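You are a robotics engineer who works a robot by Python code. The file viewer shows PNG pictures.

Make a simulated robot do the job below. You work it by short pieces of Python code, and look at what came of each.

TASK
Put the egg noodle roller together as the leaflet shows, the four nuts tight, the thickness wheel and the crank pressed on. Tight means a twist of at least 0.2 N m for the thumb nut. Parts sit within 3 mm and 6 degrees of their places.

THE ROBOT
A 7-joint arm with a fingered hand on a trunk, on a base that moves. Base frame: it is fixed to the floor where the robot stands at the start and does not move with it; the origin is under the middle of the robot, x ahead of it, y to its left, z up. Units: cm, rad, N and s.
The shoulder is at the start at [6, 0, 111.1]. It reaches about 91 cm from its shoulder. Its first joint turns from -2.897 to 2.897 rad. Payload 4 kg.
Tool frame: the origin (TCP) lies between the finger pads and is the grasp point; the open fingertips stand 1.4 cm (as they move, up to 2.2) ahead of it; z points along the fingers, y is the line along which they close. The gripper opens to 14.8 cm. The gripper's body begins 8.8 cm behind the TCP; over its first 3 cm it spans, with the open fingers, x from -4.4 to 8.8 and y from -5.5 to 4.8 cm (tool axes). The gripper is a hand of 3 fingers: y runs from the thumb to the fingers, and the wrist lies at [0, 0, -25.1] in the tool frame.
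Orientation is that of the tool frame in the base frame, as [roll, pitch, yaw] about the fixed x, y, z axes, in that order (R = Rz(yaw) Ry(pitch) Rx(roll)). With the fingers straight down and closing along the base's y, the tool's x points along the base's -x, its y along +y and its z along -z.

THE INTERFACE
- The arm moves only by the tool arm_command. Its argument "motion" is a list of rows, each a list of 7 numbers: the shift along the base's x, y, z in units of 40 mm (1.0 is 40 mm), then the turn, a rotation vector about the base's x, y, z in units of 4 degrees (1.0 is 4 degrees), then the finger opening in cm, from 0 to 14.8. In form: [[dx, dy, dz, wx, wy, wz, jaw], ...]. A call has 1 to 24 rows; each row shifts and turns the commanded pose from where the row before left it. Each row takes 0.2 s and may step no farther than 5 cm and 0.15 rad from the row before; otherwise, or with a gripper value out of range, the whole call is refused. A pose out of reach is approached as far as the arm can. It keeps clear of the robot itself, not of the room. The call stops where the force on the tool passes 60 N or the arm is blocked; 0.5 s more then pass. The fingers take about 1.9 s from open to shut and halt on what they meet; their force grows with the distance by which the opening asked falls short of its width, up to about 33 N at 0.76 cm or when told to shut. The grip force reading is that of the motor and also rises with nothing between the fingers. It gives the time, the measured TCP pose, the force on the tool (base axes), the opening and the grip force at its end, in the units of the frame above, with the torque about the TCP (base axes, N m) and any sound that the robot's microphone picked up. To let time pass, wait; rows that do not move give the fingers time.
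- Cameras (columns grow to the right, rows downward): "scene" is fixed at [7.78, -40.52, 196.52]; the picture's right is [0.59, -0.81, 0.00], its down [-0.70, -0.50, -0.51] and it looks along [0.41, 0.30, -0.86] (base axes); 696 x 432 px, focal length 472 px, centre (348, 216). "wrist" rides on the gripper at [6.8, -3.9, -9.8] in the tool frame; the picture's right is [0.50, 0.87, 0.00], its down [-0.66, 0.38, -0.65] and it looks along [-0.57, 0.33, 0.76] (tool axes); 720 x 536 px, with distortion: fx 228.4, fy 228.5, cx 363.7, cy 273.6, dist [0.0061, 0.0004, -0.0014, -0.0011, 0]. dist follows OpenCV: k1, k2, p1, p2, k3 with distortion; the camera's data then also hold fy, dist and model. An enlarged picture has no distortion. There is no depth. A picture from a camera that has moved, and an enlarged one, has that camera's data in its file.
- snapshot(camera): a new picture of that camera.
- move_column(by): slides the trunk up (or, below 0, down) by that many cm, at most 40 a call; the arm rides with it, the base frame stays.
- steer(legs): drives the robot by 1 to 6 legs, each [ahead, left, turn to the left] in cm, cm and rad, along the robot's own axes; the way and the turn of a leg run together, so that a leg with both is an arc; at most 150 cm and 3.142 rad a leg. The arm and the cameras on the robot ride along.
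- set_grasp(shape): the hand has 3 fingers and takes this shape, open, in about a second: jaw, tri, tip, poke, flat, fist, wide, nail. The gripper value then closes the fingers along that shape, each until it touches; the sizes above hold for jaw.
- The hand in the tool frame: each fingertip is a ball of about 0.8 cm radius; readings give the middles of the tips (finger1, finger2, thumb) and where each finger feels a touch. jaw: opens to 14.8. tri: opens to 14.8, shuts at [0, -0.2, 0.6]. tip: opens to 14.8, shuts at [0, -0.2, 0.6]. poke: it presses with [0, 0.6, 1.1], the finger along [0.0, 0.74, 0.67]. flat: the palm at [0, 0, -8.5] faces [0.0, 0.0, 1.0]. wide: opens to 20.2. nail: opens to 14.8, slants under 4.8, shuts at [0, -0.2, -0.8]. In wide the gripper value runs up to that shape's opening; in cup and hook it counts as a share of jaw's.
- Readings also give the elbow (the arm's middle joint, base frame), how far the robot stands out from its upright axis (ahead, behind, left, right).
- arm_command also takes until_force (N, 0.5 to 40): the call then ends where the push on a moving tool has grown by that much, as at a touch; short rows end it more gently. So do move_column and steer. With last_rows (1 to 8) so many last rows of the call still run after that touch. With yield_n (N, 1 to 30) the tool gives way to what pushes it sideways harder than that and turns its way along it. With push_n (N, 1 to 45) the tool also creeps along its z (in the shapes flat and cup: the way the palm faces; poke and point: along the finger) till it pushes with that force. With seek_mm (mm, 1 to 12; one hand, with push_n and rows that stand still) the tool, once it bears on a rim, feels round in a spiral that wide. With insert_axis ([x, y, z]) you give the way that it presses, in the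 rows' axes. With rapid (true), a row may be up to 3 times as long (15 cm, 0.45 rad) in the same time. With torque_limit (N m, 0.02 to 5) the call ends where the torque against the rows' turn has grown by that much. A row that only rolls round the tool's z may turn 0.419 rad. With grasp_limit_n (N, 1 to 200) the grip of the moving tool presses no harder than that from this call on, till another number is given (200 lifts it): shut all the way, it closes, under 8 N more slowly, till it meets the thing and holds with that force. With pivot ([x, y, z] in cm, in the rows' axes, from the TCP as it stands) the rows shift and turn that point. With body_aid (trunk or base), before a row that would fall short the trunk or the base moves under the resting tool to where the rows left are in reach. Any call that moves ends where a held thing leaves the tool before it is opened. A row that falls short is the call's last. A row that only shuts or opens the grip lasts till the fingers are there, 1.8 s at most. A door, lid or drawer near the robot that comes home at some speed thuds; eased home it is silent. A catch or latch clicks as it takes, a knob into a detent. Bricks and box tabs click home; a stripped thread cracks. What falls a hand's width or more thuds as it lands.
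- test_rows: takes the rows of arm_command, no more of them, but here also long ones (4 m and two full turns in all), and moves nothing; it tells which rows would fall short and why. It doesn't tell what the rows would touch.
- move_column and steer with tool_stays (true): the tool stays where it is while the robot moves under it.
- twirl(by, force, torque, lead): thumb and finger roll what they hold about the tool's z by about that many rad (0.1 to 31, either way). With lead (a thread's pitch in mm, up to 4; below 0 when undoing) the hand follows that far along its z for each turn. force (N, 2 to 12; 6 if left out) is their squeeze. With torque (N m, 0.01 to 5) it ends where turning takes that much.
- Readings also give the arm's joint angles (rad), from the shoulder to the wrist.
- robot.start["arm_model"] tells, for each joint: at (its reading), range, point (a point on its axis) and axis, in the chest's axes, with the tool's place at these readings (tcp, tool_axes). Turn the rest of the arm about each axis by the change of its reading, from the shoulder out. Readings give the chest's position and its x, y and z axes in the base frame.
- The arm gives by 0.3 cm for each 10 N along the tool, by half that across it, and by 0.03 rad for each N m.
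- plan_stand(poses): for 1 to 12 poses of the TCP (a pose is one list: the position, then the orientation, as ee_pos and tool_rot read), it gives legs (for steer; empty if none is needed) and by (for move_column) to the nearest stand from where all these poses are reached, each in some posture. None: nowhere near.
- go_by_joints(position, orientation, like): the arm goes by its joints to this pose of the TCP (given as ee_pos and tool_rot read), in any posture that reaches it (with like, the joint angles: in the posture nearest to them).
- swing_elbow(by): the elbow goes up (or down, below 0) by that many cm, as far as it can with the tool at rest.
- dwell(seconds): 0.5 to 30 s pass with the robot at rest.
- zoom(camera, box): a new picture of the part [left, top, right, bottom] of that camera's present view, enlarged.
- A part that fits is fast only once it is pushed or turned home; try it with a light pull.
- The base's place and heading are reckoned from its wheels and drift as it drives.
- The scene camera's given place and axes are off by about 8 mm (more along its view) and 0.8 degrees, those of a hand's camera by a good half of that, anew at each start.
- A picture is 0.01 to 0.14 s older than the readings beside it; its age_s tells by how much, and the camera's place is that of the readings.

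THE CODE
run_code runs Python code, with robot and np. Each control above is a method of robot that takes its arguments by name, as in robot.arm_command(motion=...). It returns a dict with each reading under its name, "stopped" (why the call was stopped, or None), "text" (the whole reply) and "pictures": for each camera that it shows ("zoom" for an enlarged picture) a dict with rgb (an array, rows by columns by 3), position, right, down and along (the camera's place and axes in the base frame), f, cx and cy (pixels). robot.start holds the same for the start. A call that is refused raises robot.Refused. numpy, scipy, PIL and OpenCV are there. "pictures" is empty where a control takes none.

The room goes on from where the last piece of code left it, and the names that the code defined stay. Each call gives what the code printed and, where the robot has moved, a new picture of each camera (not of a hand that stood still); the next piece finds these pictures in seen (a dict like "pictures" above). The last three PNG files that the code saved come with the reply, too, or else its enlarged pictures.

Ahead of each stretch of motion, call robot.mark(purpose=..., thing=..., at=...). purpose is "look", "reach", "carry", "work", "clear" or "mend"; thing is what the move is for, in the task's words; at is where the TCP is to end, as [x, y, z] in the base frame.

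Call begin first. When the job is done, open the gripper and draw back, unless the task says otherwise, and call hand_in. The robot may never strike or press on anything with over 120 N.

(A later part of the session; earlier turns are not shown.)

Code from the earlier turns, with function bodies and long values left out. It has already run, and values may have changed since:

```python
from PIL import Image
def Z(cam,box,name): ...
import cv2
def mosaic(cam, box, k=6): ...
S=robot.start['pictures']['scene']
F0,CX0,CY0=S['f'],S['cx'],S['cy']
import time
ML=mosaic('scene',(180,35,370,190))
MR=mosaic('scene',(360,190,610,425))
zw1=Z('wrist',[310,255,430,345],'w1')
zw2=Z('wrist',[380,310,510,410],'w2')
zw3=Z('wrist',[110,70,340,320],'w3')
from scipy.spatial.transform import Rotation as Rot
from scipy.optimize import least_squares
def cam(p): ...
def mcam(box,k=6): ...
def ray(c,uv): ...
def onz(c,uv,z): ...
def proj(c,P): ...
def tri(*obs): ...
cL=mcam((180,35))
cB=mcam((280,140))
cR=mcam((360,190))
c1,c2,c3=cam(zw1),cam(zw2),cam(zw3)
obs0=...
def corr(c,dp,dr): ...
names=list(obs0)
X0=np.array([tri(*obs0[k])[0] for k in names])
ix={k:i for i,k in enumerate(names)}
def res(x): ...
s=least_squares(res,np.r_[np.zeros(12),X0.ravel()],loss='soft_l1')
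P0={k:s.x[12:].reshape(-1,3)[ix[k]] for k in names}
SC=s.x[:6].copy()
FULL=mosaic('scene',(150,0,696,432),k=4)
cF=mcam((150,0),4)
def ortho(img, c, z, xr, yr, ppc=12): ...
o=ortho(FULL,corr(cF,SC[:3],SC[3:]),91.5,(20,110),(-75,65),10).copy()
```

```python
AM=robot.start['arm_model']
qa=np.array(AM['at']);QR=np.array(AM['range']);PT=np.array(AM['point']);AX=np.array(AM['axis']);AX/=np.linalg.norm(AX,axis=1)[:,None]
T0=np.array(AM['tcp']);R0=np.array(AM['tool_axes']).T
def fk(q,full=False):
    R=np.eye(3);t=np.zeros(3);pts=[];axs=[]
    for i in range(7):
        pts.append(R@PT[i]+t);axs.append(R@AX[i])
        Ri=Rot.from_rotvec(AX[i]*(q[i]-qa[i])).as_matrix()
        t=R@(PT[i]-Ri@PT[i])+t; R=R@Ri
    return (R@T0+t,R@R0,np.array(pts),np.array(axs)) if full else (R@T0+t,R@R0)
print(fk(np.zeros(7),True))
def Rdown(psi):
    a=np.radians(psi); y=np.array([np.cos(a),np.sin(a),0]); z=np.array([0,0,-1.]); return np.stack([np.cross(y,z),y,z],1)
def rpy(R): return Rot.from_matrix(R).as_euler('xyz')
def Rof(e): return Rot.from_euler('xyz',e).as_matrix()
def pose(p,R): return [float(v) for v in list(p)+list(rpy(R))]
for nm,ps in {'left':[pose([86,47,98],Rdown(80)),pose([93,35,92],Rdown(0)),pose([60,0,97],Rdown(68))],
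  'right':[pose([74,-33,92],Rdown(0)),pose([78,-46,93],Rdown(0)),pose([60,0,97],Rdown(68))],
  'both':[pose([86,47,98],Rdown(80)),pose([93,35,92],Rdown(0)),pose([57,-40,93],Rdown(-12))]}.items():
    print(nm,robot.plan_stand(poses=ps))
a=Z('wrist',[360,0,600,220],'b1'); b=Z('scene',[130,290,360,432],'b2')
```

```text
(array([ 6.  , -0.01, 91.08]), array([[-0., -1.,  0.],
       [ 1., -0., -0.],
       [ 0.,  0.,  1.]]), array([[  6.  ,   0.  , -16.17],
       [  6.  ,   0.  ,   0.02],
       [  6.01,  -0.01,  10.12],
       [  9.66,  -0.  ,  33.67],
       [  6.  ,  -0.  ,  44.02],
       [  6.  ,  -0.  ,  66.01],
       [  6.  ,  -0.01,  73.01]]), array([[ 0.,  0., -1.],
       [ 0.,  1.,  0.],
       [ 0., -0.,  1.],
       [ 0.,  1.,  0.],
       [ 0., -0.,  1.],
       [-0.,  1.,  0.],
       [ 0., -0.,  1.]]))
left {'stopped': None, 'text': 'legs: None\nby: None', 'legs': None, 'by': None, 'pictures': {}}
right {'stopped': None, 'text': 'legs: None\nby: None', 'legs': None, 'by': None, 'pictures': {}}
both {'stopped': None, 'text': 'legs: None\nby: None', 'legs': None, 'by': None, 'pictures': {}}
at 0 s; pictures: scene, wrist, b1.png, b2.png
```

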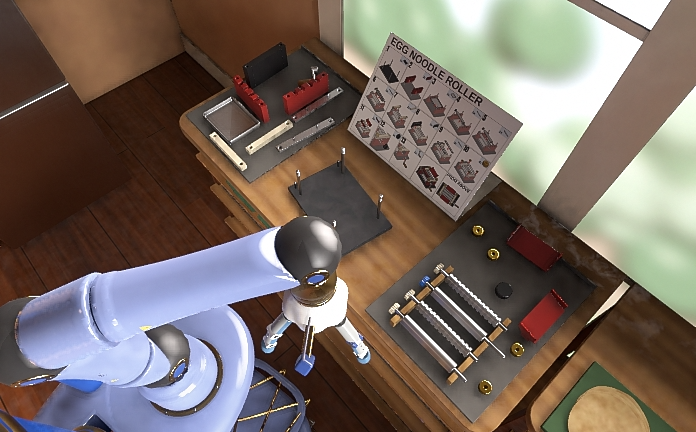

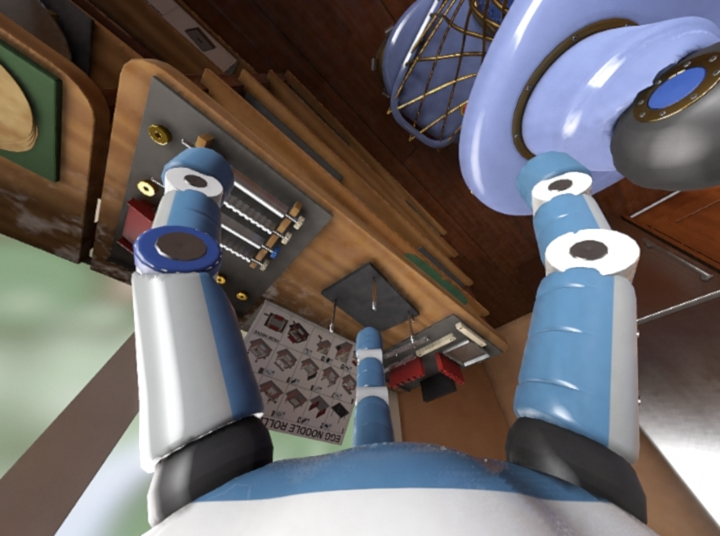

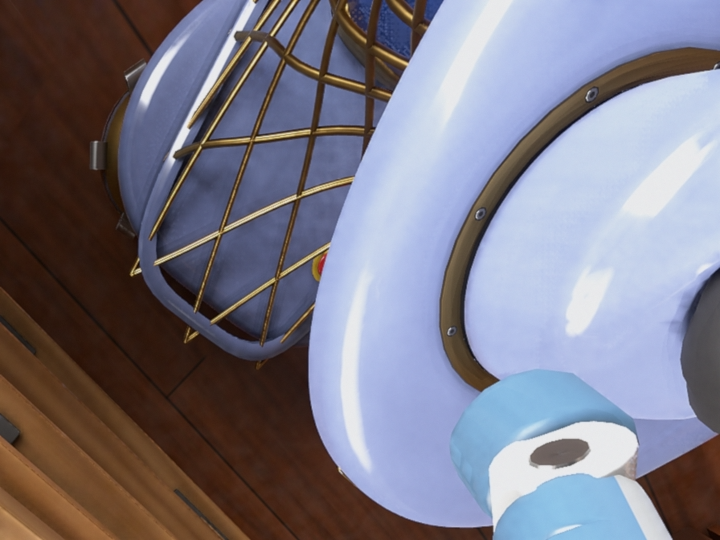

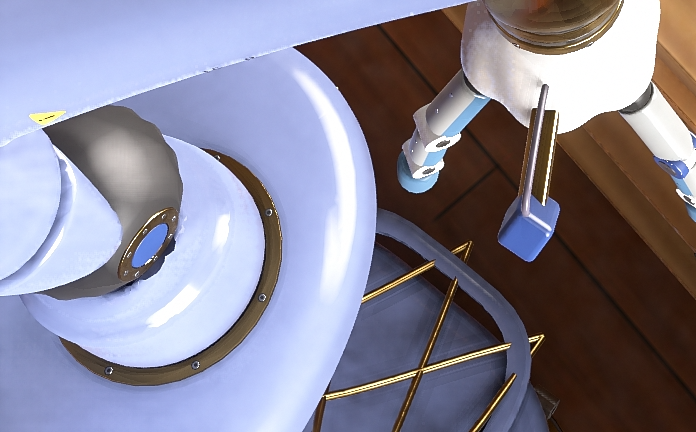

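```python
for nm,ps in {'sideA':[pose([73.5,42,96],Rdown(-15))],'sideB':[pose([85,30,96],Rdown(77))],'cover':[pose([86,47,98],Rdown(80))],'crank':[pose([93,35,92],Rdown(0))],
  'nut1':[pose([74,-33,92],Rdown(0))],'chute':[pose([78,-46,93],Rdown(0))],'base':[pose([60,0,97],Rdown(68))],'base2':[pose([66,3,110],Rdown(0))]}.items():
    r=robot.plan_stand(poses=ps);print(nm,r['legs'],r['by'])
cb1,cb2=cam(a),cam(b)
cb2c=corr(cb2,SC[:3],SC[3:])
for ua,ub in [((131,275),(543,337)),((186,342),(470,243))]:
    print(tri((cb1,ua),(cb2c,ub)))
print(onz(cb1,(92,155),15),onz(cb1,(92,155),8))
for z in(90,93,96): print([onz(cb1,u,z) for u in [(310,380),(345,478),(420,522)]],[onz(cb2c,u,z) for u in [(296,47),(360,130),(377,210)]])
```

```text
sideA [[22.5, 30.0, 0.0]] 0.0
sideB [[22.5, 30.0, 0.0]] 0.0
cover [[30.0, 67.5, 0.0]] 0.0
crank [[75.0, 82.5, 0.0]] 0.0
nut1 [[7.5, -30.0, 0.0]] 0.0
chute None None
base [[7.5, 0.0, 0.0]] 0.0
base2 [[15.0, 0.0, 0.0]] 0.0
(array([ 22.25, -14.88,  37.31]), [0.04, 0.04])
(array([25.01, -3.12, 38.88]), [0.24, 0.24])
[ 13.43 -25.93  15.  ] [ 13.18 -25.85   8.  ]
[array([18.51, -6.75, 90.  ]), array([22.41,  1.05, 90.  ]), array([21.94,  9.55, 90.  ])] [array([23.02,  5.62, 90.  ]), array([20.99, -2.85, 90.  ]), array([17.23, -7.88, 90.  ])]
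[array([18.46, -8.11, 93.  ]), array([22.09, -0.83, 93.  ]), array([21.66,  7.11, 93.  ])] [array([22.58,  4.33, 93.  ]), array([20.61, -3.9 , 93.  ]), array([16.95, -8.78, 93.  ])]
[array([18.4 , -9.48, 96.  ]), array([21.77, -2.71, 96.  ]), array([21.37,  4.66, 96.  ])] [array([22.14,  3.04, 96.  ]), array([20.23, -4.95, 96.  ]), array([16.68, -9.69, 96.  ])]
at 0 s; pictures: scene, wrist
```

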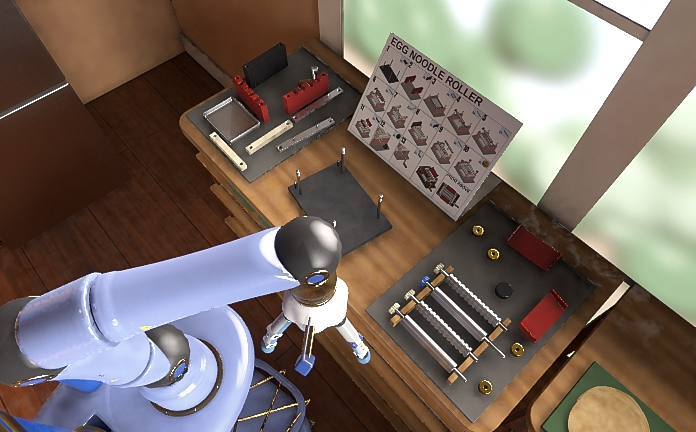

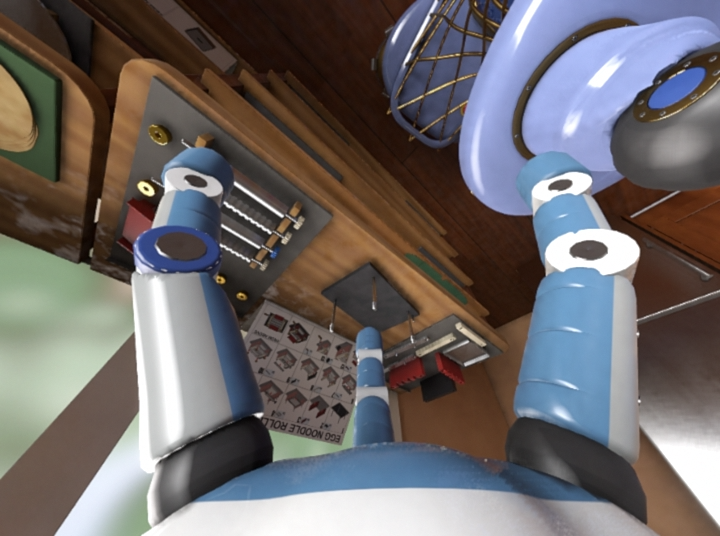

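```python
from PIL import ImageDraw
def plane_view(img,c,O,ea,eb,ar,br,ppc=40,grid=1):
    # columns along ea (ar), rows downward along -eb
    O,ea,eb=map(lambda v:np.array(v,float),(O,ea,eb))
    A,B=np.meshgrid(np.arange(ar[0],ar[1],1/ppc),np.arange(br[1],br[0],-1/ppc))
    P=O+A.reshape(-1,1)*ea+B.reshape(-1,1)*eb
    uv=proj(c,P).astype(np.float32)
    bad=((P-c['position'])@c['along'])<=0; uv[bad]=-10
    o=cv2.remap(img,uv[:,0].reshape(A.shape),uv[:,1].reshape(A.shape),cv2.INTER_CUBIC).copy()
    if grid:
        for a in np.arange(np.ceil(ar[0]/grid)*grid,ar[1],grid):
            x=int(round((a-ar[0])*ppc)); cv2.line(o,(x,0),(x,8),(255,255,0),1); cv2.putText(o,'%g'%round(a,2),(x+2,20),0,.4,(255,255,0),1)
            for b in np.arange(np.ceil(br[0]/grid)*grid,br[1],grid):
                y=int(round((br[1]-b)*ppc)); cv2.circle(o,(x,y),1,(0,255,255),-1)
        for b in np.arange(np.ceil(br[0]/grid)*grid,br[1],grid):
            y=int(round((br[1]-b)*ppc)); cv2.putText(o,'%g'%round(b,2),(2,y+4),0,.4,(255,255,0),1)
    return o
def save(im,n): Image.fromarray(np.ascontiguousarray(im)).save(n+'.png')
def gam(im,g=.6): return (255*(im/255.)**g).astype(np.uint8)
U=lambda v:np.array(v,float)/np.linalg.norm(v)
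Zv=np.array([0,0,1.])
cLc=corr(cL,SC[:3],SC[3:]);cBc=corr(cB,SC[:3],SC[3:]);cRc=corr(cR,SC[:3],SC[3:])
ims=[]
for k in('sideA','sideB'):
    a,b=P0[k+'_1'],P0[k+'_2']; e=U(b-a); n=np.cross(Zv,e); m=(a+b)/2
    ims.append(plane_view(gam(ML),cLc,m,e,n,(-9,9),(-2,2),60))
    sg=np.sign((cLc['position']-m)@n)
    ims.append(plane_view(gam(ML),cLc,m+sg*n*0.95,e,Zv,(-9,9),(-7.5,1),60))
save(np.vstack(ims),'sides')
```

```text
at 0 s; pictures: sides.png
```

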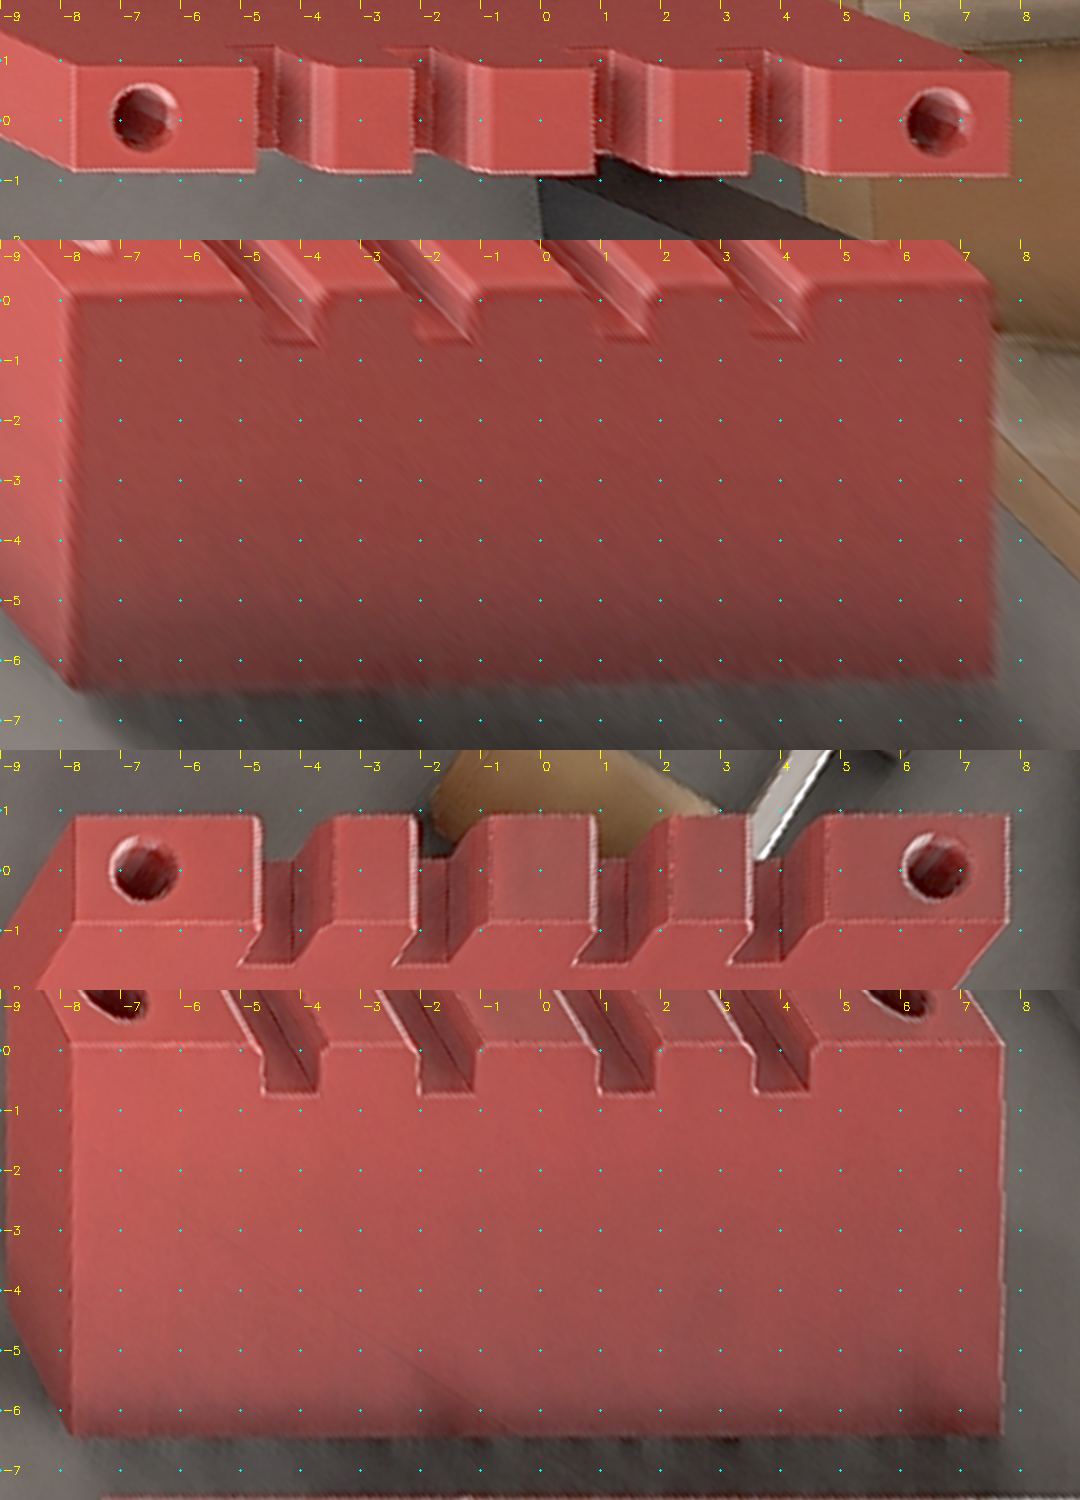

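```python
et=np.array([np.cos(np.radians(77)),np.sin(np.radians(77)),0]); en=np.cross(et,Zv)
save(plane_view(gam(ML,.8),cLc,[65,43.3,92.3],-et,en,(-10,10),(-10,8),45),'tray')
save(plane_view(gam(MR,.8),cRc,[50,-39,93.2],-et,en,(-14,16),(-12,12),40),'rollers')
```

```text
at 0 s; pictures: tray.png, rollers.png
```

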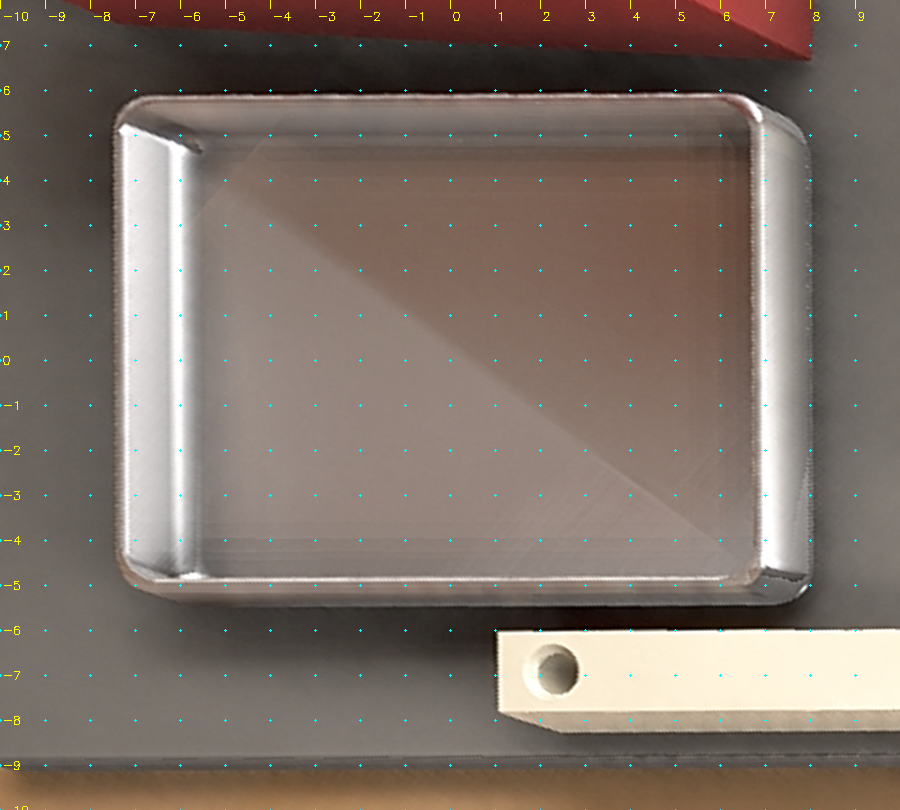

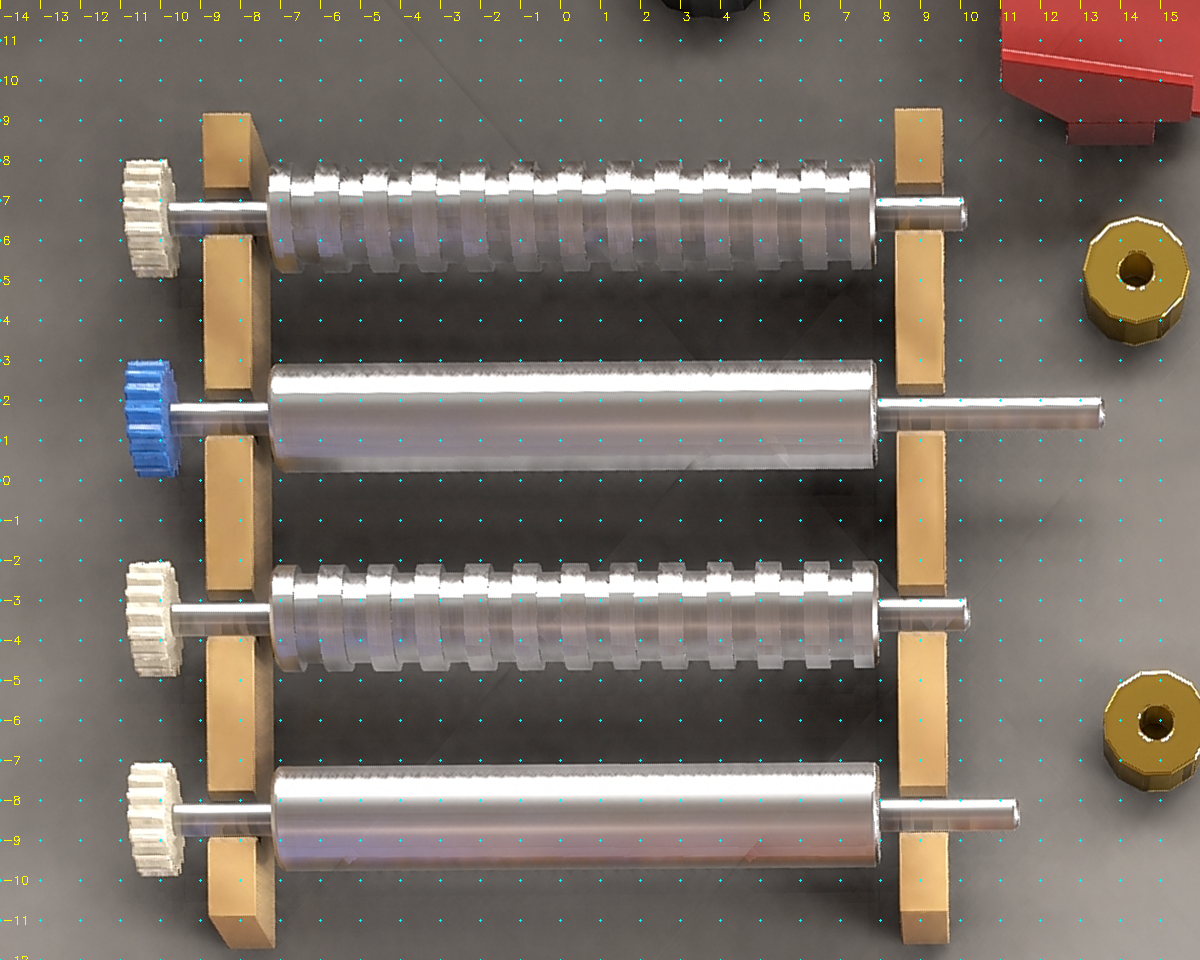

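```python
import pickle
ST={'r':robot.start,'stand':0,'jaw':14.8}
VIEWS={}
def upd(r,quiet=False):
    ST['r']=r
    if not quiet:
        R=Rof(r['tool_rot']); psi=np.degrees(np.arctan2(R[1,1],R[0,1])); tilt=np.degrees(np.arccos(np.clip(-R[2,2],-1,1)))
        print('t=%.1f'%r['clock'],'p',r['ee_pos'],'psi %.1f tilt %.1f'%(psi,tilt),'F',r['force'],'T',r['ft_torque'],'w',r['gripper_width'],'g',r['gripper_force'],'STOP: %s'%r['stopped'] if r['stopped'] else '')
        std=('clock','ee_pos','tool_rot','force:','ft_torque','gripper_','shape','fingertips','joint angles','elbow','trunk travel','robot x','stands out','chest','stopped')
        for l in r['text'].split('\n'):
            if l and not l.startswith(std): print('   ',l)
    return r
def cur(): return np.array(ST['r']['ee_pos'],float),Rof(ST['r']['tool_rot'])
def rows_of(poses,p,R):
    rows=[]
    for pp,RR,j in poses:
        w=Rot.from_matrix(RR@R.T).as_rotvec()
        rows.append([float(v) for v in list((pp-p)/4)+list(np.degrees(w)/4)+[j]]); p,R=pp,RR
    return rows
def plan(wps,v=4.0,w=0.13,blend=3.0,ease=True,start=None,jaw0=None):
    # wps: list of (pos,R or None,jaw or None): a flowing path through them
    p,R=cur() if start is None else start; j=ST['jaw'] if jaw0 is None else jaw0
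    K=[(p,R,j)]
    for a in wps:
        a=list(a)+[None]*(3-len(a))
        K.append((np.array(a[0],float) if a[0] is not None else K[-1][0],K[-1][1] if a[1] is None else a[1],K[-1][2] if a[2] is None else a[2]))
    dur=[max(np.linalg.norm(b[0]-a[0])/v,np.linalg.norm(Rot.from_matrix(b[1]@a[1].T).as_rotvec())/w,abs(b[2]-a[2])/1.5,1e-3) for a,b in zip(K,K[1:])]
    T=np.r_[0,np.cumsum(dur)]
    def at(t):
        t=min(max(t,0),T[-1]); i=min(np.searchsorted(T,t,'right')-1,len(dur)-1); s=(t-T[i])/dur[i]; a,b=K[i],K[i+1]
        return a[0]+s*(b[0]-a[0]),Rot.from_rotvec(s*Rot.from_matrix(b[1]@a[1].T).as_rotvec()).as_matrix()@a[1],a[2]+s*(b[2]-a[2])
    n=int(np.ceil(T[-1]-1e-6)); n=max(n,1)
    wt=np.ones(n)
    if ease and n>=3: wt=np.r_[.5,np.ones(n-1),.5]
    ts=np.cumsum(wt)/wt.sum()*T[-1]
    return [at(t) for t in ts],p,R
def go(wps,v=4.0,w=0.13,ease=True,hold=0,quiet=False,test=False,**kw):
    poses,p,R=plan(wps,v,w,ease=ease)
    poses+= [poses[-1]]*hold
    rows=rows_of(poses,p,R)
    if test:
        print(len(rows),robot.test_rows(motion=rows[:24] if len(rows)<=24 else rows_of(poses[1::2]+poses[-1:],p,R))['text']);return
    while rows:
        n=len(rows) if len(rows)<=24 else (24 if len(rows)>36 else len(rows)//2)
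        r=robot.arm_command(motion=rows[:n],**kw); ST['jaw']=rows[n-1][6]; rows=rows[n:]
        if r['stopped'] : break
    return upd(r,quiet)
def hires(camn,box,k):
    # undistorted sharp mosaic of a box of the present view; returns picture and camera (index pixel coordinates)
    Wd,Hd,f0,cx0,cy0=(696,432,471.6,348.,216.) if camn=='scene' else (720,536,228.4,363.7,273.6)
    x0,y0,x1,y1=box; w,h=Wd/k,Hd/k
    out=np.zeros((int((y1-y0)*k),int((x1-x0)*k),3),np.float32); have=np.zeros(out.shape[:2],bool)
    def starts(a,b,l):
        n=max(1,int(np.ceil((b-a-l)/(l-8)))+1); return np.linspace(a,max(a,b-l),n)
    c=None
    for ya in starts(y0,y1,h):
        for xa in starts(x0,x1,w):
            xa=min(xa,Wd-w);ya=min(ya,Hd-h)
            p=robot.zoom(camera=camn,box=[float(xa),float(ya),float(xa+w),float(ya+h)])['pictures']['zoom']
            if c is None: c=cam(p); c['f']=f0*k; c['cx']=(cx0-x0)*k-.5; c['cy']=(cy0-y0)*k-.5
            a=c['f']/p['f']
            M=np.array([[a,0,c['cx']-a*(p['cx']-.5)],[0,a,c['cy']-a*(p['cy']-.5)]])
            im=cv2.warpAffine(p['rgb'],M,out.shape[1::-1],flags=cv2.INTER_CUBIC).astype(np.float32)
            mk=cv2.erode(cv2.warpAffine(np.full(p['rgb'].shape[:2],255,np.uint8),M,out.shape[1::-1]),np.ones((5,5),np.uint8))>250
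            ov=mk&have
            if ov.sum()>200: im*=np.clip((out[ov].mean(0)+1)/(im[ov].mean(0)+1),.5,2)
            out[mk&~have]=im[mk&~have]; have|=mk
    return np.clip(out,0,255).astype(np.uint8),c
def grab(name,wbox=(120,60,600,480),wk=4,sbox=None):
    v={'r':{k:x for k,x in ST['r'].items() if k!='pictures'},'stand':ST['stand']}
    if wbox is not None: v['wi'],v['wc']=hires('wrist',wbox,wk)
    if sbox is not None: v['si'],v['sc']=hires('scene',sbox,6)
    VIEWS[name]=v; return v
robot.mark(purpose='reach',thing='side plate',at=[73.5,42.2,96])
r=upd(robot.steer(legs=[[22.3,33,0]])); ST['stand']=1
print(r['text'])
```

```text
t=2.8 p [46.54, 10.14, 125.33] psi 90.3 tilt 0.1 F [-0.2, 0.1, -0.1] T [0.03, 0.04, 0.03] w 14.79 g 0.1 
clock: 2.8
ee_pos: [46.54, 10.14, 125.33]
tool_rot: [-3.141, 0.001, -3.137]
force: [-0.2, 0.1, -0.1]
ft_torque: [0.03, 0.04, 0.03]
gripper_width: 14.79
gripper_force: 0.1
shape: jaw
fingertips: [[7.05, 4.13, 0.58], [-7.06, 4.03, 0.61], [0.0, -8.14, 0.59]]
joint angles: [-0.093, -0.276, -0.756, 1.691, -0.188, 1.651, -2.231]
elbow: [21.6, 30.18, 144.4]
trunk travel left (down, up): [-54.6, 4.4]
robot x, y, heading: [21.95, 33.28, 0.004]
stands out: [32.8, 35.1, 32.1, 32.3]
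chest position: [21.9, 33.36, 111.09]
chest axes: [[1.0, 0.0037, 0.0001], [-0.0037, 1.0, 0.0001], [-0.0001, -0.0001, 1.0]]
at 3 s; pictures: scene, wrist
```

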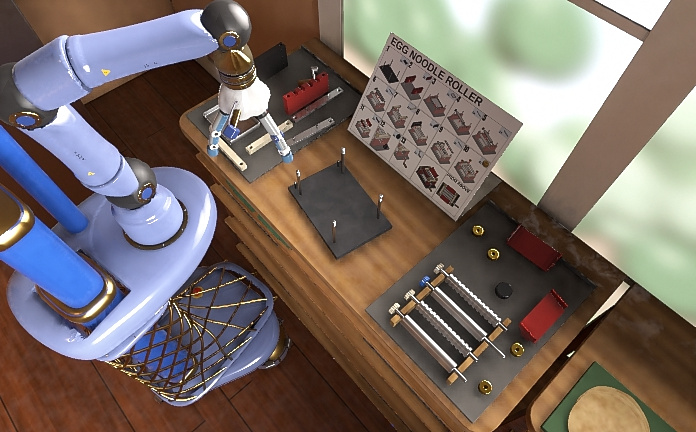

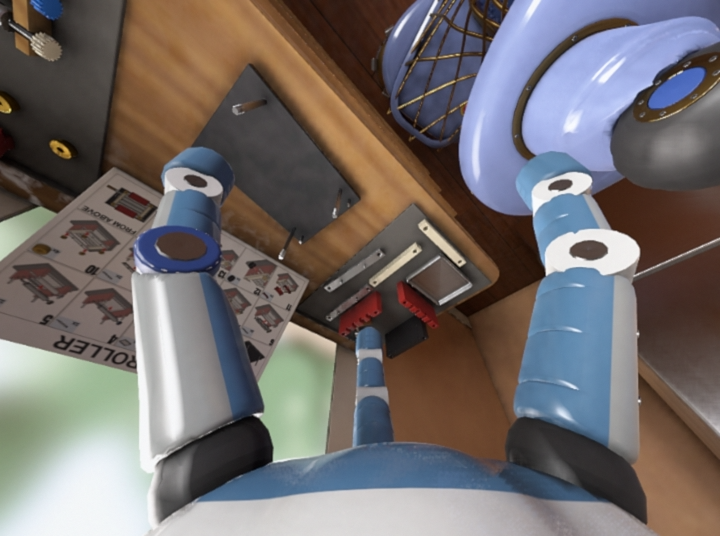

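```python
t0=time.time()
v=grab('a0',wbox=(180,40,500,380),wk=5,sbox=(280,140,400,265)); print(time.time()-t0)
go([([66,37,112],Rdown(10),9)],test=True)
r=go([([66,37,112],Rdown(10),9)])
print(r['fingertips'],r['joint angles'],r['elbow'],r['chest position'])
v=grab('a1',wbox=(0,0,720,536),wk=4,sbox=(200,20,400,180))
save(v['wi'][::2,::2],'v')
```

```text
14.140548706054688
12 every row is in reach
fingertips at the last pose, as now bent (base frame): [[68.8, 44.7, 111.4], [71.2, 30.7, 111.4], [57.9, 35.6, 111.4]]
t=5.7 p [65.88, 37.03, 112.01] psi 9.9 tilt 0.1 F [-0.4, 0.5, 0.2] T [0.02, -0.03, 0.01] w 9.26 g 0.1 
    joints allow a turn about the tool's z of: [3.142, -2.967]
[[4.55, 2.75, 0.64], [-4.62, 2.66, 0.69], [-0.09, -5.3, 0.6]] [-0.197, 0.086, -0.11, 1.826, 0.009, 1.234, -0.082] [34.35, 34.25, 144.21] [21.89, 33.36, 111.09]
at 6 s; pictures: scene, wrist, v.png
```

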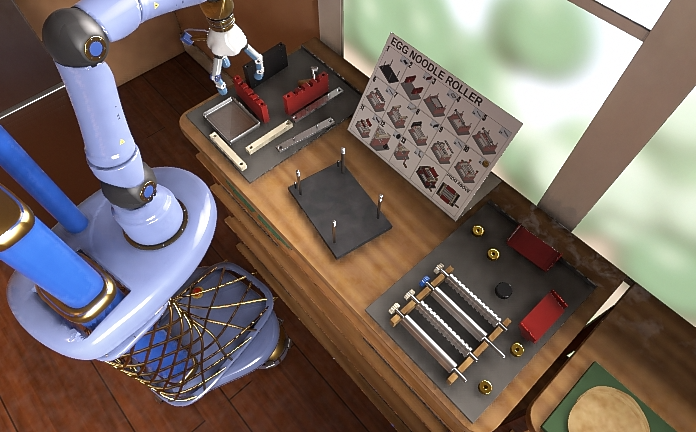

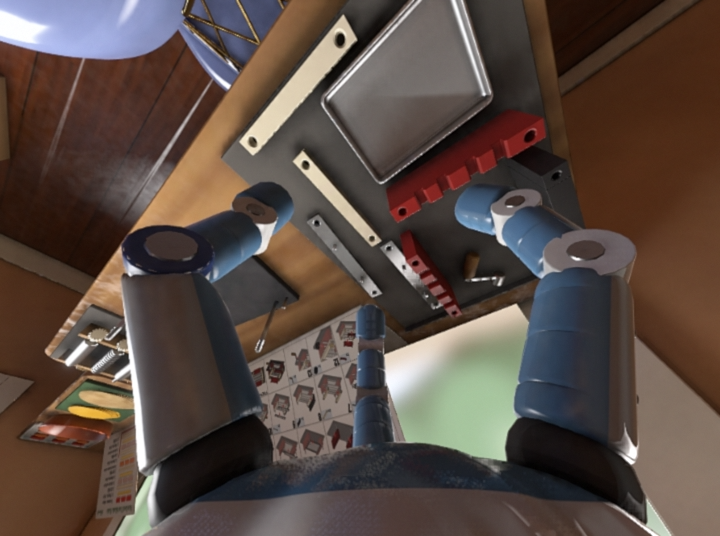

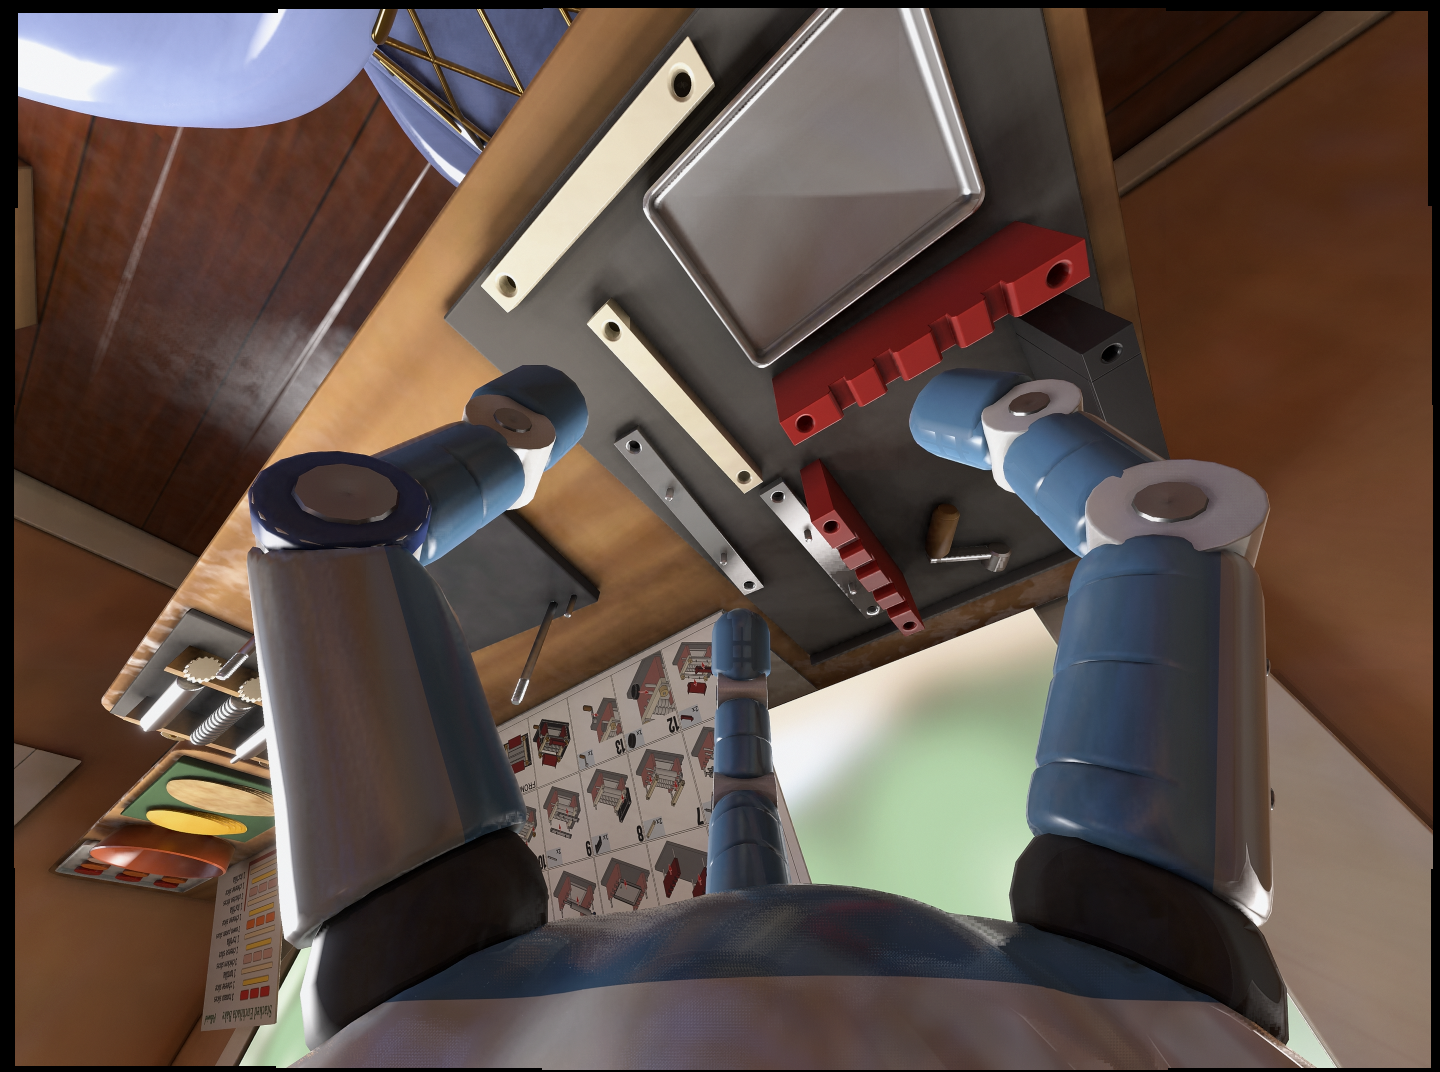

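```python
from scipy import ndimage as ndi
CAL={'sc':SC.copy(),'he':np.zeros(6),'st':{0:np.zeros(3),1:np.zeros(3)}}   # world = frame of stand 1
def hecam(c,he):
    # hand camera with its mount error (in the camera's own axes)
    B=np.stack([c['right'],c['down'],c['along']],1); u,_,vt=np.linalg.svd(B); B=u@vt
    c=dict(c); c['position']=c['position']+B@he[:3]; B=B@Rot.from_rotvec(he[3:]).as_matrix()
    c['right'],c['down'],c['along']=B.T; return c
PIV=np.array([60.,0,0])
def stT(s):
    R=Rot.from_rotvec([0,0,s[2]]).as_matrix(); return R,PIV-R@PIV+np.array([s[0],s[1],0])
def movecam(c,R,t):
    c=dict(c); c['position']=R@c['position']+t
    for k in('right','down','along'): c[k]=R@c[k]
    return c
def wcam(v,cal=None):
    cal=cal or CAL; return movecam(hecam(v['wc'],cal['he']),*stT(cal['st'][v['stand']]))
def scam(c,cal=None):
    cal=cal or CAL; return corr(c,cal['sc'][:3],cal['sc'][3:])
def circ(img,c,P,rad=0.58,search=0.8,ppc=50,n=Zv,ex=None):
    n=U(n); ea=U(np.cross([0,1,0.01],n)) if ex is None else ex; eb=np.cross(n,ea)
    h=search+rad+0.25
    pa=plane_view(img,c,P,ea,eb,(-h,h),(-h,h),ppc,0)
    g=np.log(pa.astype(np.float32)+12)
    g=cv2.GaussianBlur(g,(0,0),1.0)
    gx=cv2.Sobel(g,cv2.CV_32F,1,0);gy=cv2.Sobel(g,cv2.CV_32F,0,1)
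    th=np.linspace(0,2*np.pi,72,endpoint=False); sc=np.zeros(pa.shape[:2],np.float32)
    for t in th:
        gr=np.sqrt(np.sqrt(((gx*np.cos(t)+gy*np.sin(t))**2).sum(2)))
        M=np.float32([[1,0,-rad*ppc*np.cos(t)],[0,1,-rad*ppc*np.sin(t)]])
        sc+=cv2.warpAffine(np.minimum(gr,0.9),M,sc.shape[::-1])
    m=int((rad+.25)*ppc); sc[:m]=0;sc[-m:]=0;sc[:,:m]=0;sc[:,-m:]=0
    y,x=np.unravel_index(np.argmax(sc),sc.shape)
    sub=lambda a,b,d:0.5*(a-d)/(a-2*b+d) if a>0 and d>0 else 0
    xf=x+sub(*sc[y,x-1:x+2]); yf=y+sub(*sc[y-1:y+2,x])
    Q=P+ea*(xf/ppc-h)+eb*(h-yf/ppc)
    pv=gam(pa,.7).copy()
    for t in th[::3]: cv2.circle(pv,(int(round(xf+rad*ppc*np.cos(t))),int(round(yf+rad*ppc*np.sin(t)))),0,(0,255,0),-1)
    return proj(c,Q),Q,pv
def sheet(L,cols=8,sz=130):
    ims=[]
    for t,im in L:
        im=cv2.resize(im,(sz,sz),interpolation=cv2.INTER_AREA).copy(); cv2.putText(im,t,(2,10),0,.35,(255,255,0),1); ims.append(im)
    while len(ims)%cols: ims.append(np.zeros((sz,sz,3),np.uint8))
    return np.vstack([np.hstack(ims[i:i+cols]) for i in range(0,len(ims),cols)])
v0={'stand':0,'wi':zw2['rgb'],'wc':dict(c2,cx=c2['cx']-.5,cy=c2['cy']-.5)}; VIEWS['s2']=v0
VIEWS['s1']={'stand':0,'wi':zw1['rgb'],'wc':dict(c1,cx=c1['cx']-.5,cy=c1['cy']-.5)}
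VIEWS['sL']={'si':ML,'sc':dict(cL,cx=cL['cx']-.5,cy=cL['cy']-.5)}
P0['barB_2']=onz(cLc,(953,332),91.69)
holes=['capA_1','capA_2','capB_1','capB_2','barA_1','barA_2','barB_1','barB_2','sideA_1','sideA_2','sideB_1','sideB_2','cover_1','cover_2']
L=[];CAND={}
for vn in('sL','a0','a1'):
    v=VIEWS[vn]; im,c=(v['si'],scam(v['sc'])) if vn=='sL' else (v['wi'],wcam(v))
    for k in holes:
        uv,Q,pv=circ(im,c,P0[k],0.58 if 'cover' not in k else 0.5,1.0); CAND[vn,k]=uv; L.append((vn+' '+k,pv))
save(sheet(L,7,170),'v')
```

```text
at 6 s; pictures: v.png
```

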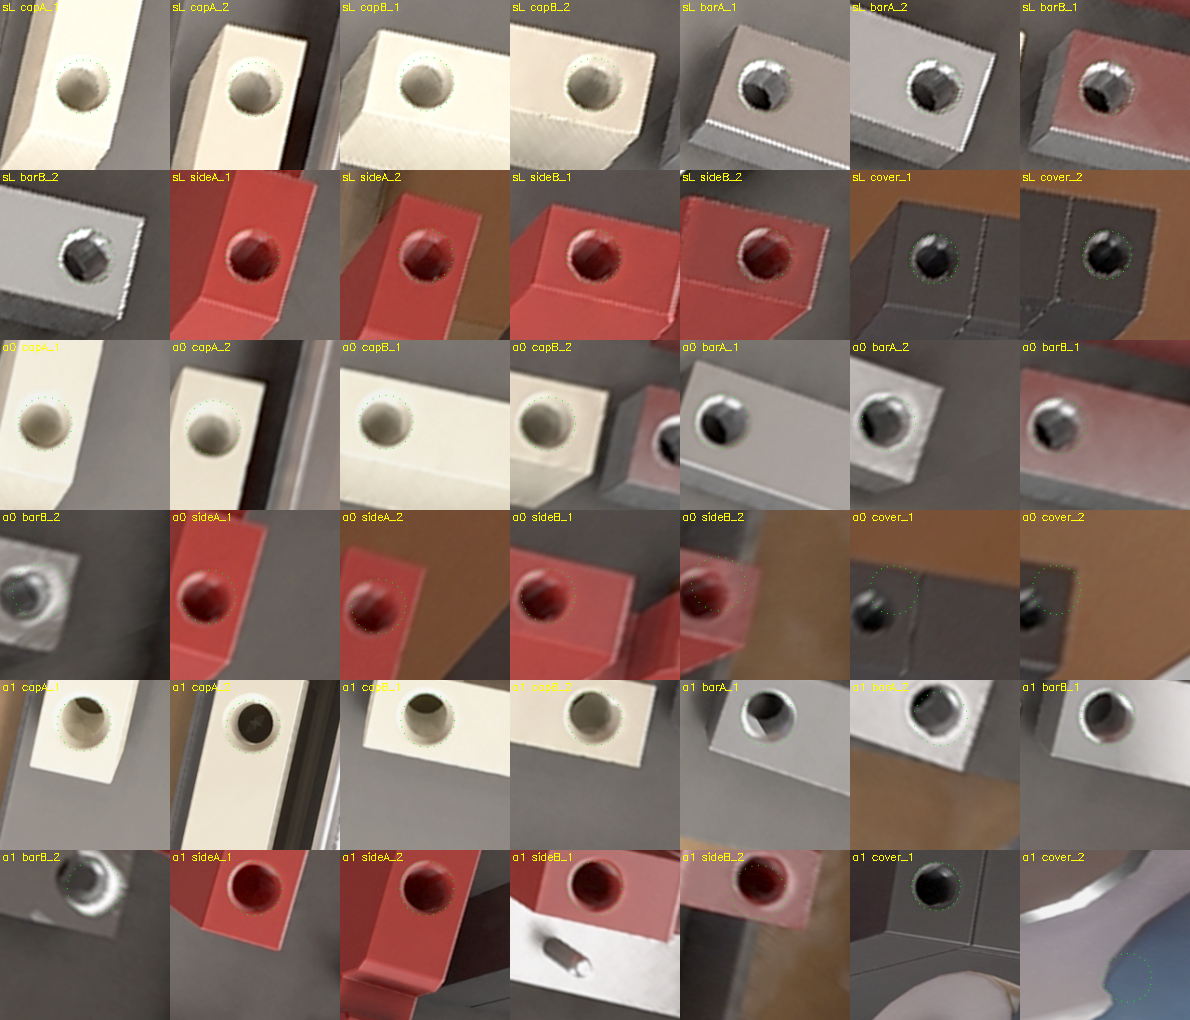

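```python
OBS={}  # (view,'w'/'s',point)->(uv,sigma)
bad={('a0','barB_2'),('a0','sideB_2'),('a0','cover_1'),('a0','cover_2'),('a0','sideA_2'),('a1','cover_2'),('a1','barB_2')}
for (vn,k),uv in CAND.items():
    if (vn,k) not in bad: OBS[vn,'s' if vn=='sL' else 'w',k]=(uv,1.0)
PTS={k:P0[k].copy() for k in holes}
LEVEL=[['capA_1','capA_2','capB_1','capB_2'],['barA_1','barA_2','barB_1','barB_2'],['sideA_1','sideA_2','sideB_1','sideB_2'],['cover_1','cover_2']]
DIST=[];VERT=[]
def BA(show=True,vn_sig=(0.03,0.001)):
    global CAL
    pn=sorted({k for (_,_,k) in OBS}); pi={k:i for i,k in enumerate(pn)}
    sts=[s for s in CAL['st'] if s!=1 and any(t=='w' and VIEWS[vn]['stand']==s for (vn,t,k) in OBS)]
    grp={}
    for (vn,t,k),(uv,sg) in OBS.items(): grp.setdefault((vn,t),[]).append((pi[k],uv,sg,k))
    wv=[vn for (vn,t) in grp if t=='w']
    o1=12+3*len(sts); o2=o1+6*len(wv)
    def unpack(x):
        cal={'sc':x[:6],'he':x[6:12],'st':dict(CAL['st'])}
        for i,s in enumerate(sts): cal['st'][s]=x[12+3*i:15+3*i]
        return cal,x[o1:o2].reshape(-1,6),x[o2:].reshape(-1,3)
    def res(x,rep=False):
        cal,dv,P=unpack(x); r=[]
        for (vn,t),L in grp.items():
            v=VIEWS[vn]
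            c=scam(v['sc'],cal) if t=='s' else corr(wcam(v,cal),dv[wv.index(vn),:3],dv[wv.index(vn),3:])
            e=proj(c,P[[l[0] for l in L]])-np.array([l[1] for l in L]); r.append((e/np.array([l[2] for l in L])[:,None]).ravel())
            if rep: print(vn,t,len(L),'rms px %.2f'%np.sqrt((e**2).mean()),[(l[3],ee.round(1).tolist()) for l,ee in zip(L,e) if np.abs(ee).max()>2.5*l[2]], (dv[wv.index(vn),:3],np.degrees(dv[wv.index(vn),3:])) if t=='w' else '')
        r+=[x[0:3]/.6,x[3:6]/.01,x[6:9]/.3,x[9:12]/.006,(dv[:,:3]/vn_sig[0]).ravel(),(dv[:,3:]/vn_sig[1]).ravel()]
        for s in sts: r.append(cal['st'][s]/[2,2,.03])
        for g in LEVEL:
            g=[k for k in g if k in pi]
            if len(g)>1: z=P[[pi[k] for k in g],2]; r.append((z-z.mean())/.015)
        for a,b,d in DIST:
            if a in pi and b in pi: r.append([(np.linalg.norm(P[pi[a]]-P[pi[b]])-d)/.015])
        for a,b in VERT:
            if a in pi and b in pi: r.append((P[pi[a],:2]-P[pi[b],:2])/.02)
        return np.concatenate(r)
    x0=np.r_[CAL['sc'],CAL['he'],np.concatenate([CAL['st'][s] for s in sts]) if sts else [],np.zeros(6*len(wv)),np.concatenate([PTS[k] for k in pn])]
    s=least_squares(res,x0,loss='soft_l1',f_scale=2,x_scale='jac')
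    CAL,dv,P=unpack(s.x)
    for k in pn: PTS[k]=P[pi[k]]
    sd=np.sqrt(np.diag(np.linalg.inv(s.jac.T@s.jac)))
    if show:
        res(s.x,True)
        print('scene',CAL['sc'][:3],np.degrees(CAL['sc'][3:]),'+-',sd[:3],np.degrees(sd[3:6]));print('he',CAL['he'][:3],np.degrees(CAL['he'][3:]),'+-',sd[6:9],np.degrees(sd[9:12]))
        print({s:(v[:2],np.degrees(v[2]).round(2)) for s,v in CAL['st'].items()})
BA(False)
VIEWS['sB']={'si':VIEWS['a0']['si'],'sc':VIEWS['a0']['sc']}
for vn in('s2','a0'):
    v=VIEWS[vn]
    for k in holes:
        if vn=='s2' and k in('barB_2',): continue
        if k not in PTS or (vn=='a0' and k=='barB_2'): continue
        uv,Q,pv=circ(v['wi'],wcam(v),PTS[k],0.58 if 'cover' not in k else 0.5,0.8 if vn=='s2' else .3); OBS[vn,'w',k]=(uv,1.5)
BA()
for k in holes: print(k,PTS[k], '%.3f'%np.linalg.norm(PTS[k]-PTS[k[:-1]+'1']))
```

```text
sL s 14 rms px 0.53 [] 
a0 w 13 rms px 1.03 [] (array([0.  , 0.  , 0.01]), array([ 0.03, -0.02, -0.01]))
a1 w 12 rms px 0.50 [] (array([-0.  , -0.  , -0.02]), array([0.02, 0.04, 0.01]))
s2 w 13 rms px 2.49 [('barB_1', [-11.0, 0.7]), ('sideA_2', [-5.3, 0.3])] (array([-0.,  0.,  0.]), array([ 0.01, -0.02,  0.  ]))
scene [0.2  0.32 0.1 ] [ 0.19 -0.43 -0.02] +- [0.47 0.45 0.48] [0.17 0.18 0.24]
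he [-0.36  0.4   0.38] [-0.37 -0.13 -0.08] +- [0.17 0.29 0.27] [0.09 0.19 0.22]
{0: (array([-0.4 ,  0.53]), np.float64(0.02)), 1: (array([0., 0.]), np.float64(0.0))}
capA_1 [54.96 29.67 92.5 ] 0.000
capA_2 [57.8  42.55 92.51] 13.194
capB_1 [60.78 31.38 92.5 ] 0.000
capB_2 [73.7  28.73 92.5 ] 13.189
barA_1 [66.06 25.13 91.75] 0.000
barA_2 [82.21 19.69 91.75] 17.044
barB_1 [77.25 28.77 91.75] 0.000
barB_2 [93.84 24.95 91.75] 17.023
sideA_1 [71.78 36.01 97.54] 0.000
sideA_2 [75.36 48.71 97.54] 13.197
sideB_1 [78.55 31.89 97.54] 0.000
sideB_2 [91.32 28.89 97.55] 13.118
cover_1 [79.79 48.42 98.98] 0.000
cover_2 [93.11 46.43 98.99] 13.469
at 6 s; pictures: none, as the robot has not moved
```

```python
def toolpose(v):
    R,t=stT(CAL['st'][v['stand']]); return R@np.array(v['r']['ee_pos'])+t,R@Rof(v['r']['tool_rot'])
def sphere_pts(c,P,r,n=40):
    d=P-c['position'];L=np.linalg.norm(d);d=d/L;a=U(np.cross(d,[0.1,0.2,1]));b=np.cross(d,a);th=np.linspace(0,2*np.pi,n,endpoint=False)
    return P-d*r*r/L+r*np.sqrt(1-r*r/L/L)*(np.outer(np.cos(th),a)+np.outer(np.sin(th),b))
def look(img,c,P,half,sz=300,pts=None,g=.7,up=None):
    # a view straight at P, half cm to each side
    P=np.array(P,float);d=U(P-c['position']); ea=U(c['right']-d*(c['right']@d)) if up is None else U(np.cross(d,up)); eb=np.cross(ea,d); ppc=sz/2/half
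    o=gam(plane_view(img,c,P,ea,eb,(-half,half),(-half,half),ppc,0),g)[:sz,:sz].copy()
    L=np.linalg.norm(P-c['position']); vc={'position':c['position'],'right':ea,'down':-eb,'along':d,'f':L*ppc,'cx':half*ppc,'cy':half*ppc}
    if pts is not None and len(pts):
        for u in proj(vc,np.array(pts)):
            if np.all(np.abs(u)<1e4): cv2.circle(o,(int(round(u[0]*4)),int(round(u[1]*4))),3,(0,255,0),-1,cv2.LINE_AA,2)
    return o,vc
v=VIEWS['a1'];p,R=toolpose(v);L=[]
for im,c in((v['wi'],wcam(v)),(v['si'],scam(v['sc']))):
    for f in v['r']['fingertips']:
        P=p+R@np.array(f); L.append(('',look(im,c,P,2,300,sphere_pts(c,P,.8))[0]))
save(sheet(L,3,300),'v')
```

```text
at 6 s; pictures: v.png
```

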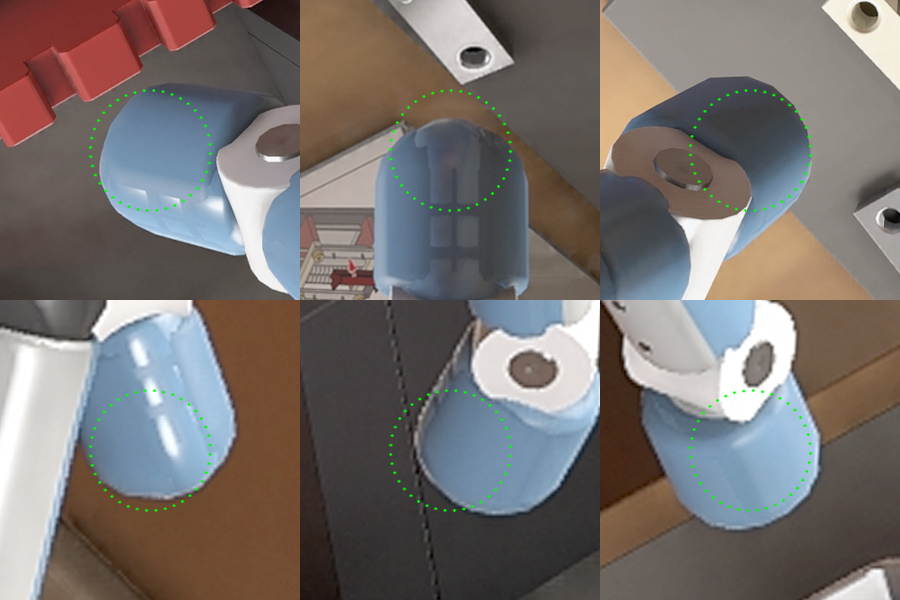

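```python
def tcam(v):
    # the hand camera in the tool frame
    p,R=toolpose(v); return movecam(wcam(v),R.T,-R.T@p)
def onplane(c,uv,P,n):
    o,d=ray(c,uv); return o+d*((np.array(P)-o)@n)/(d@n)
ct=tcam(VIEWS['a1']);print(ct['position'])
er=np.array([.866,.5,0]);en_=np.array([.5,-.866,0])
for off in(0.9,1.1):
    for nm,uv in(('knuckle',(2340,1000)),('k_out',(2538,1000)),('k_in',(2172,1010)),('dip',(2060,806)),('d_out',(2164,790)),('prox_out_base',(2540,1840))):
        P=onplane(ct,uv,en_*off,en_);print(off,nm,round(P@er,2),round(P[2],2))
ct0=dict(ct,f=228.4,cx=363.2,cy=273.1)
for nm,uv in(('knuckle',(590,249)),('dip',(562,184))):
    P=onplane(ct0,uv,en_*1.0,en_);print('open',nm,round(P@er,2),round(P[2],2))
print(onz(wcam(VIEWS['a1']),(2*1084,2*355),98.98),onz(wcam(VIEWS['a1']),(2*1133,2*323),98.98))
```

```text
[ 6.11 -4.   -9.78]
0.9 knuckle 6.38 -5.11
0.9 k_out 7.04 -5.57
0.9 k_in 5.66 -4.72
0.9 dip 6.19 -2.03
0.9 d_out 6.8 -2.42
0.9 prox_out_base 4.58 -9.06
1.1 knuckle 6.27 -5.28
1.1 k_out 6.9 -5.72
1.1 k_in 5.58 -4.9
1.1 dip 6.08 -2.3
1.1 d_out 6.68 -2.68
1.1 prox_out_base 4.53 -9.09
open knuckle 6.42 -5.23
open dip 7.45 -2.36
[78.94 47.55 98.98] [79.18 49.64 98.98]
at 6 s; pictures: none, as the robot has not moved
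```

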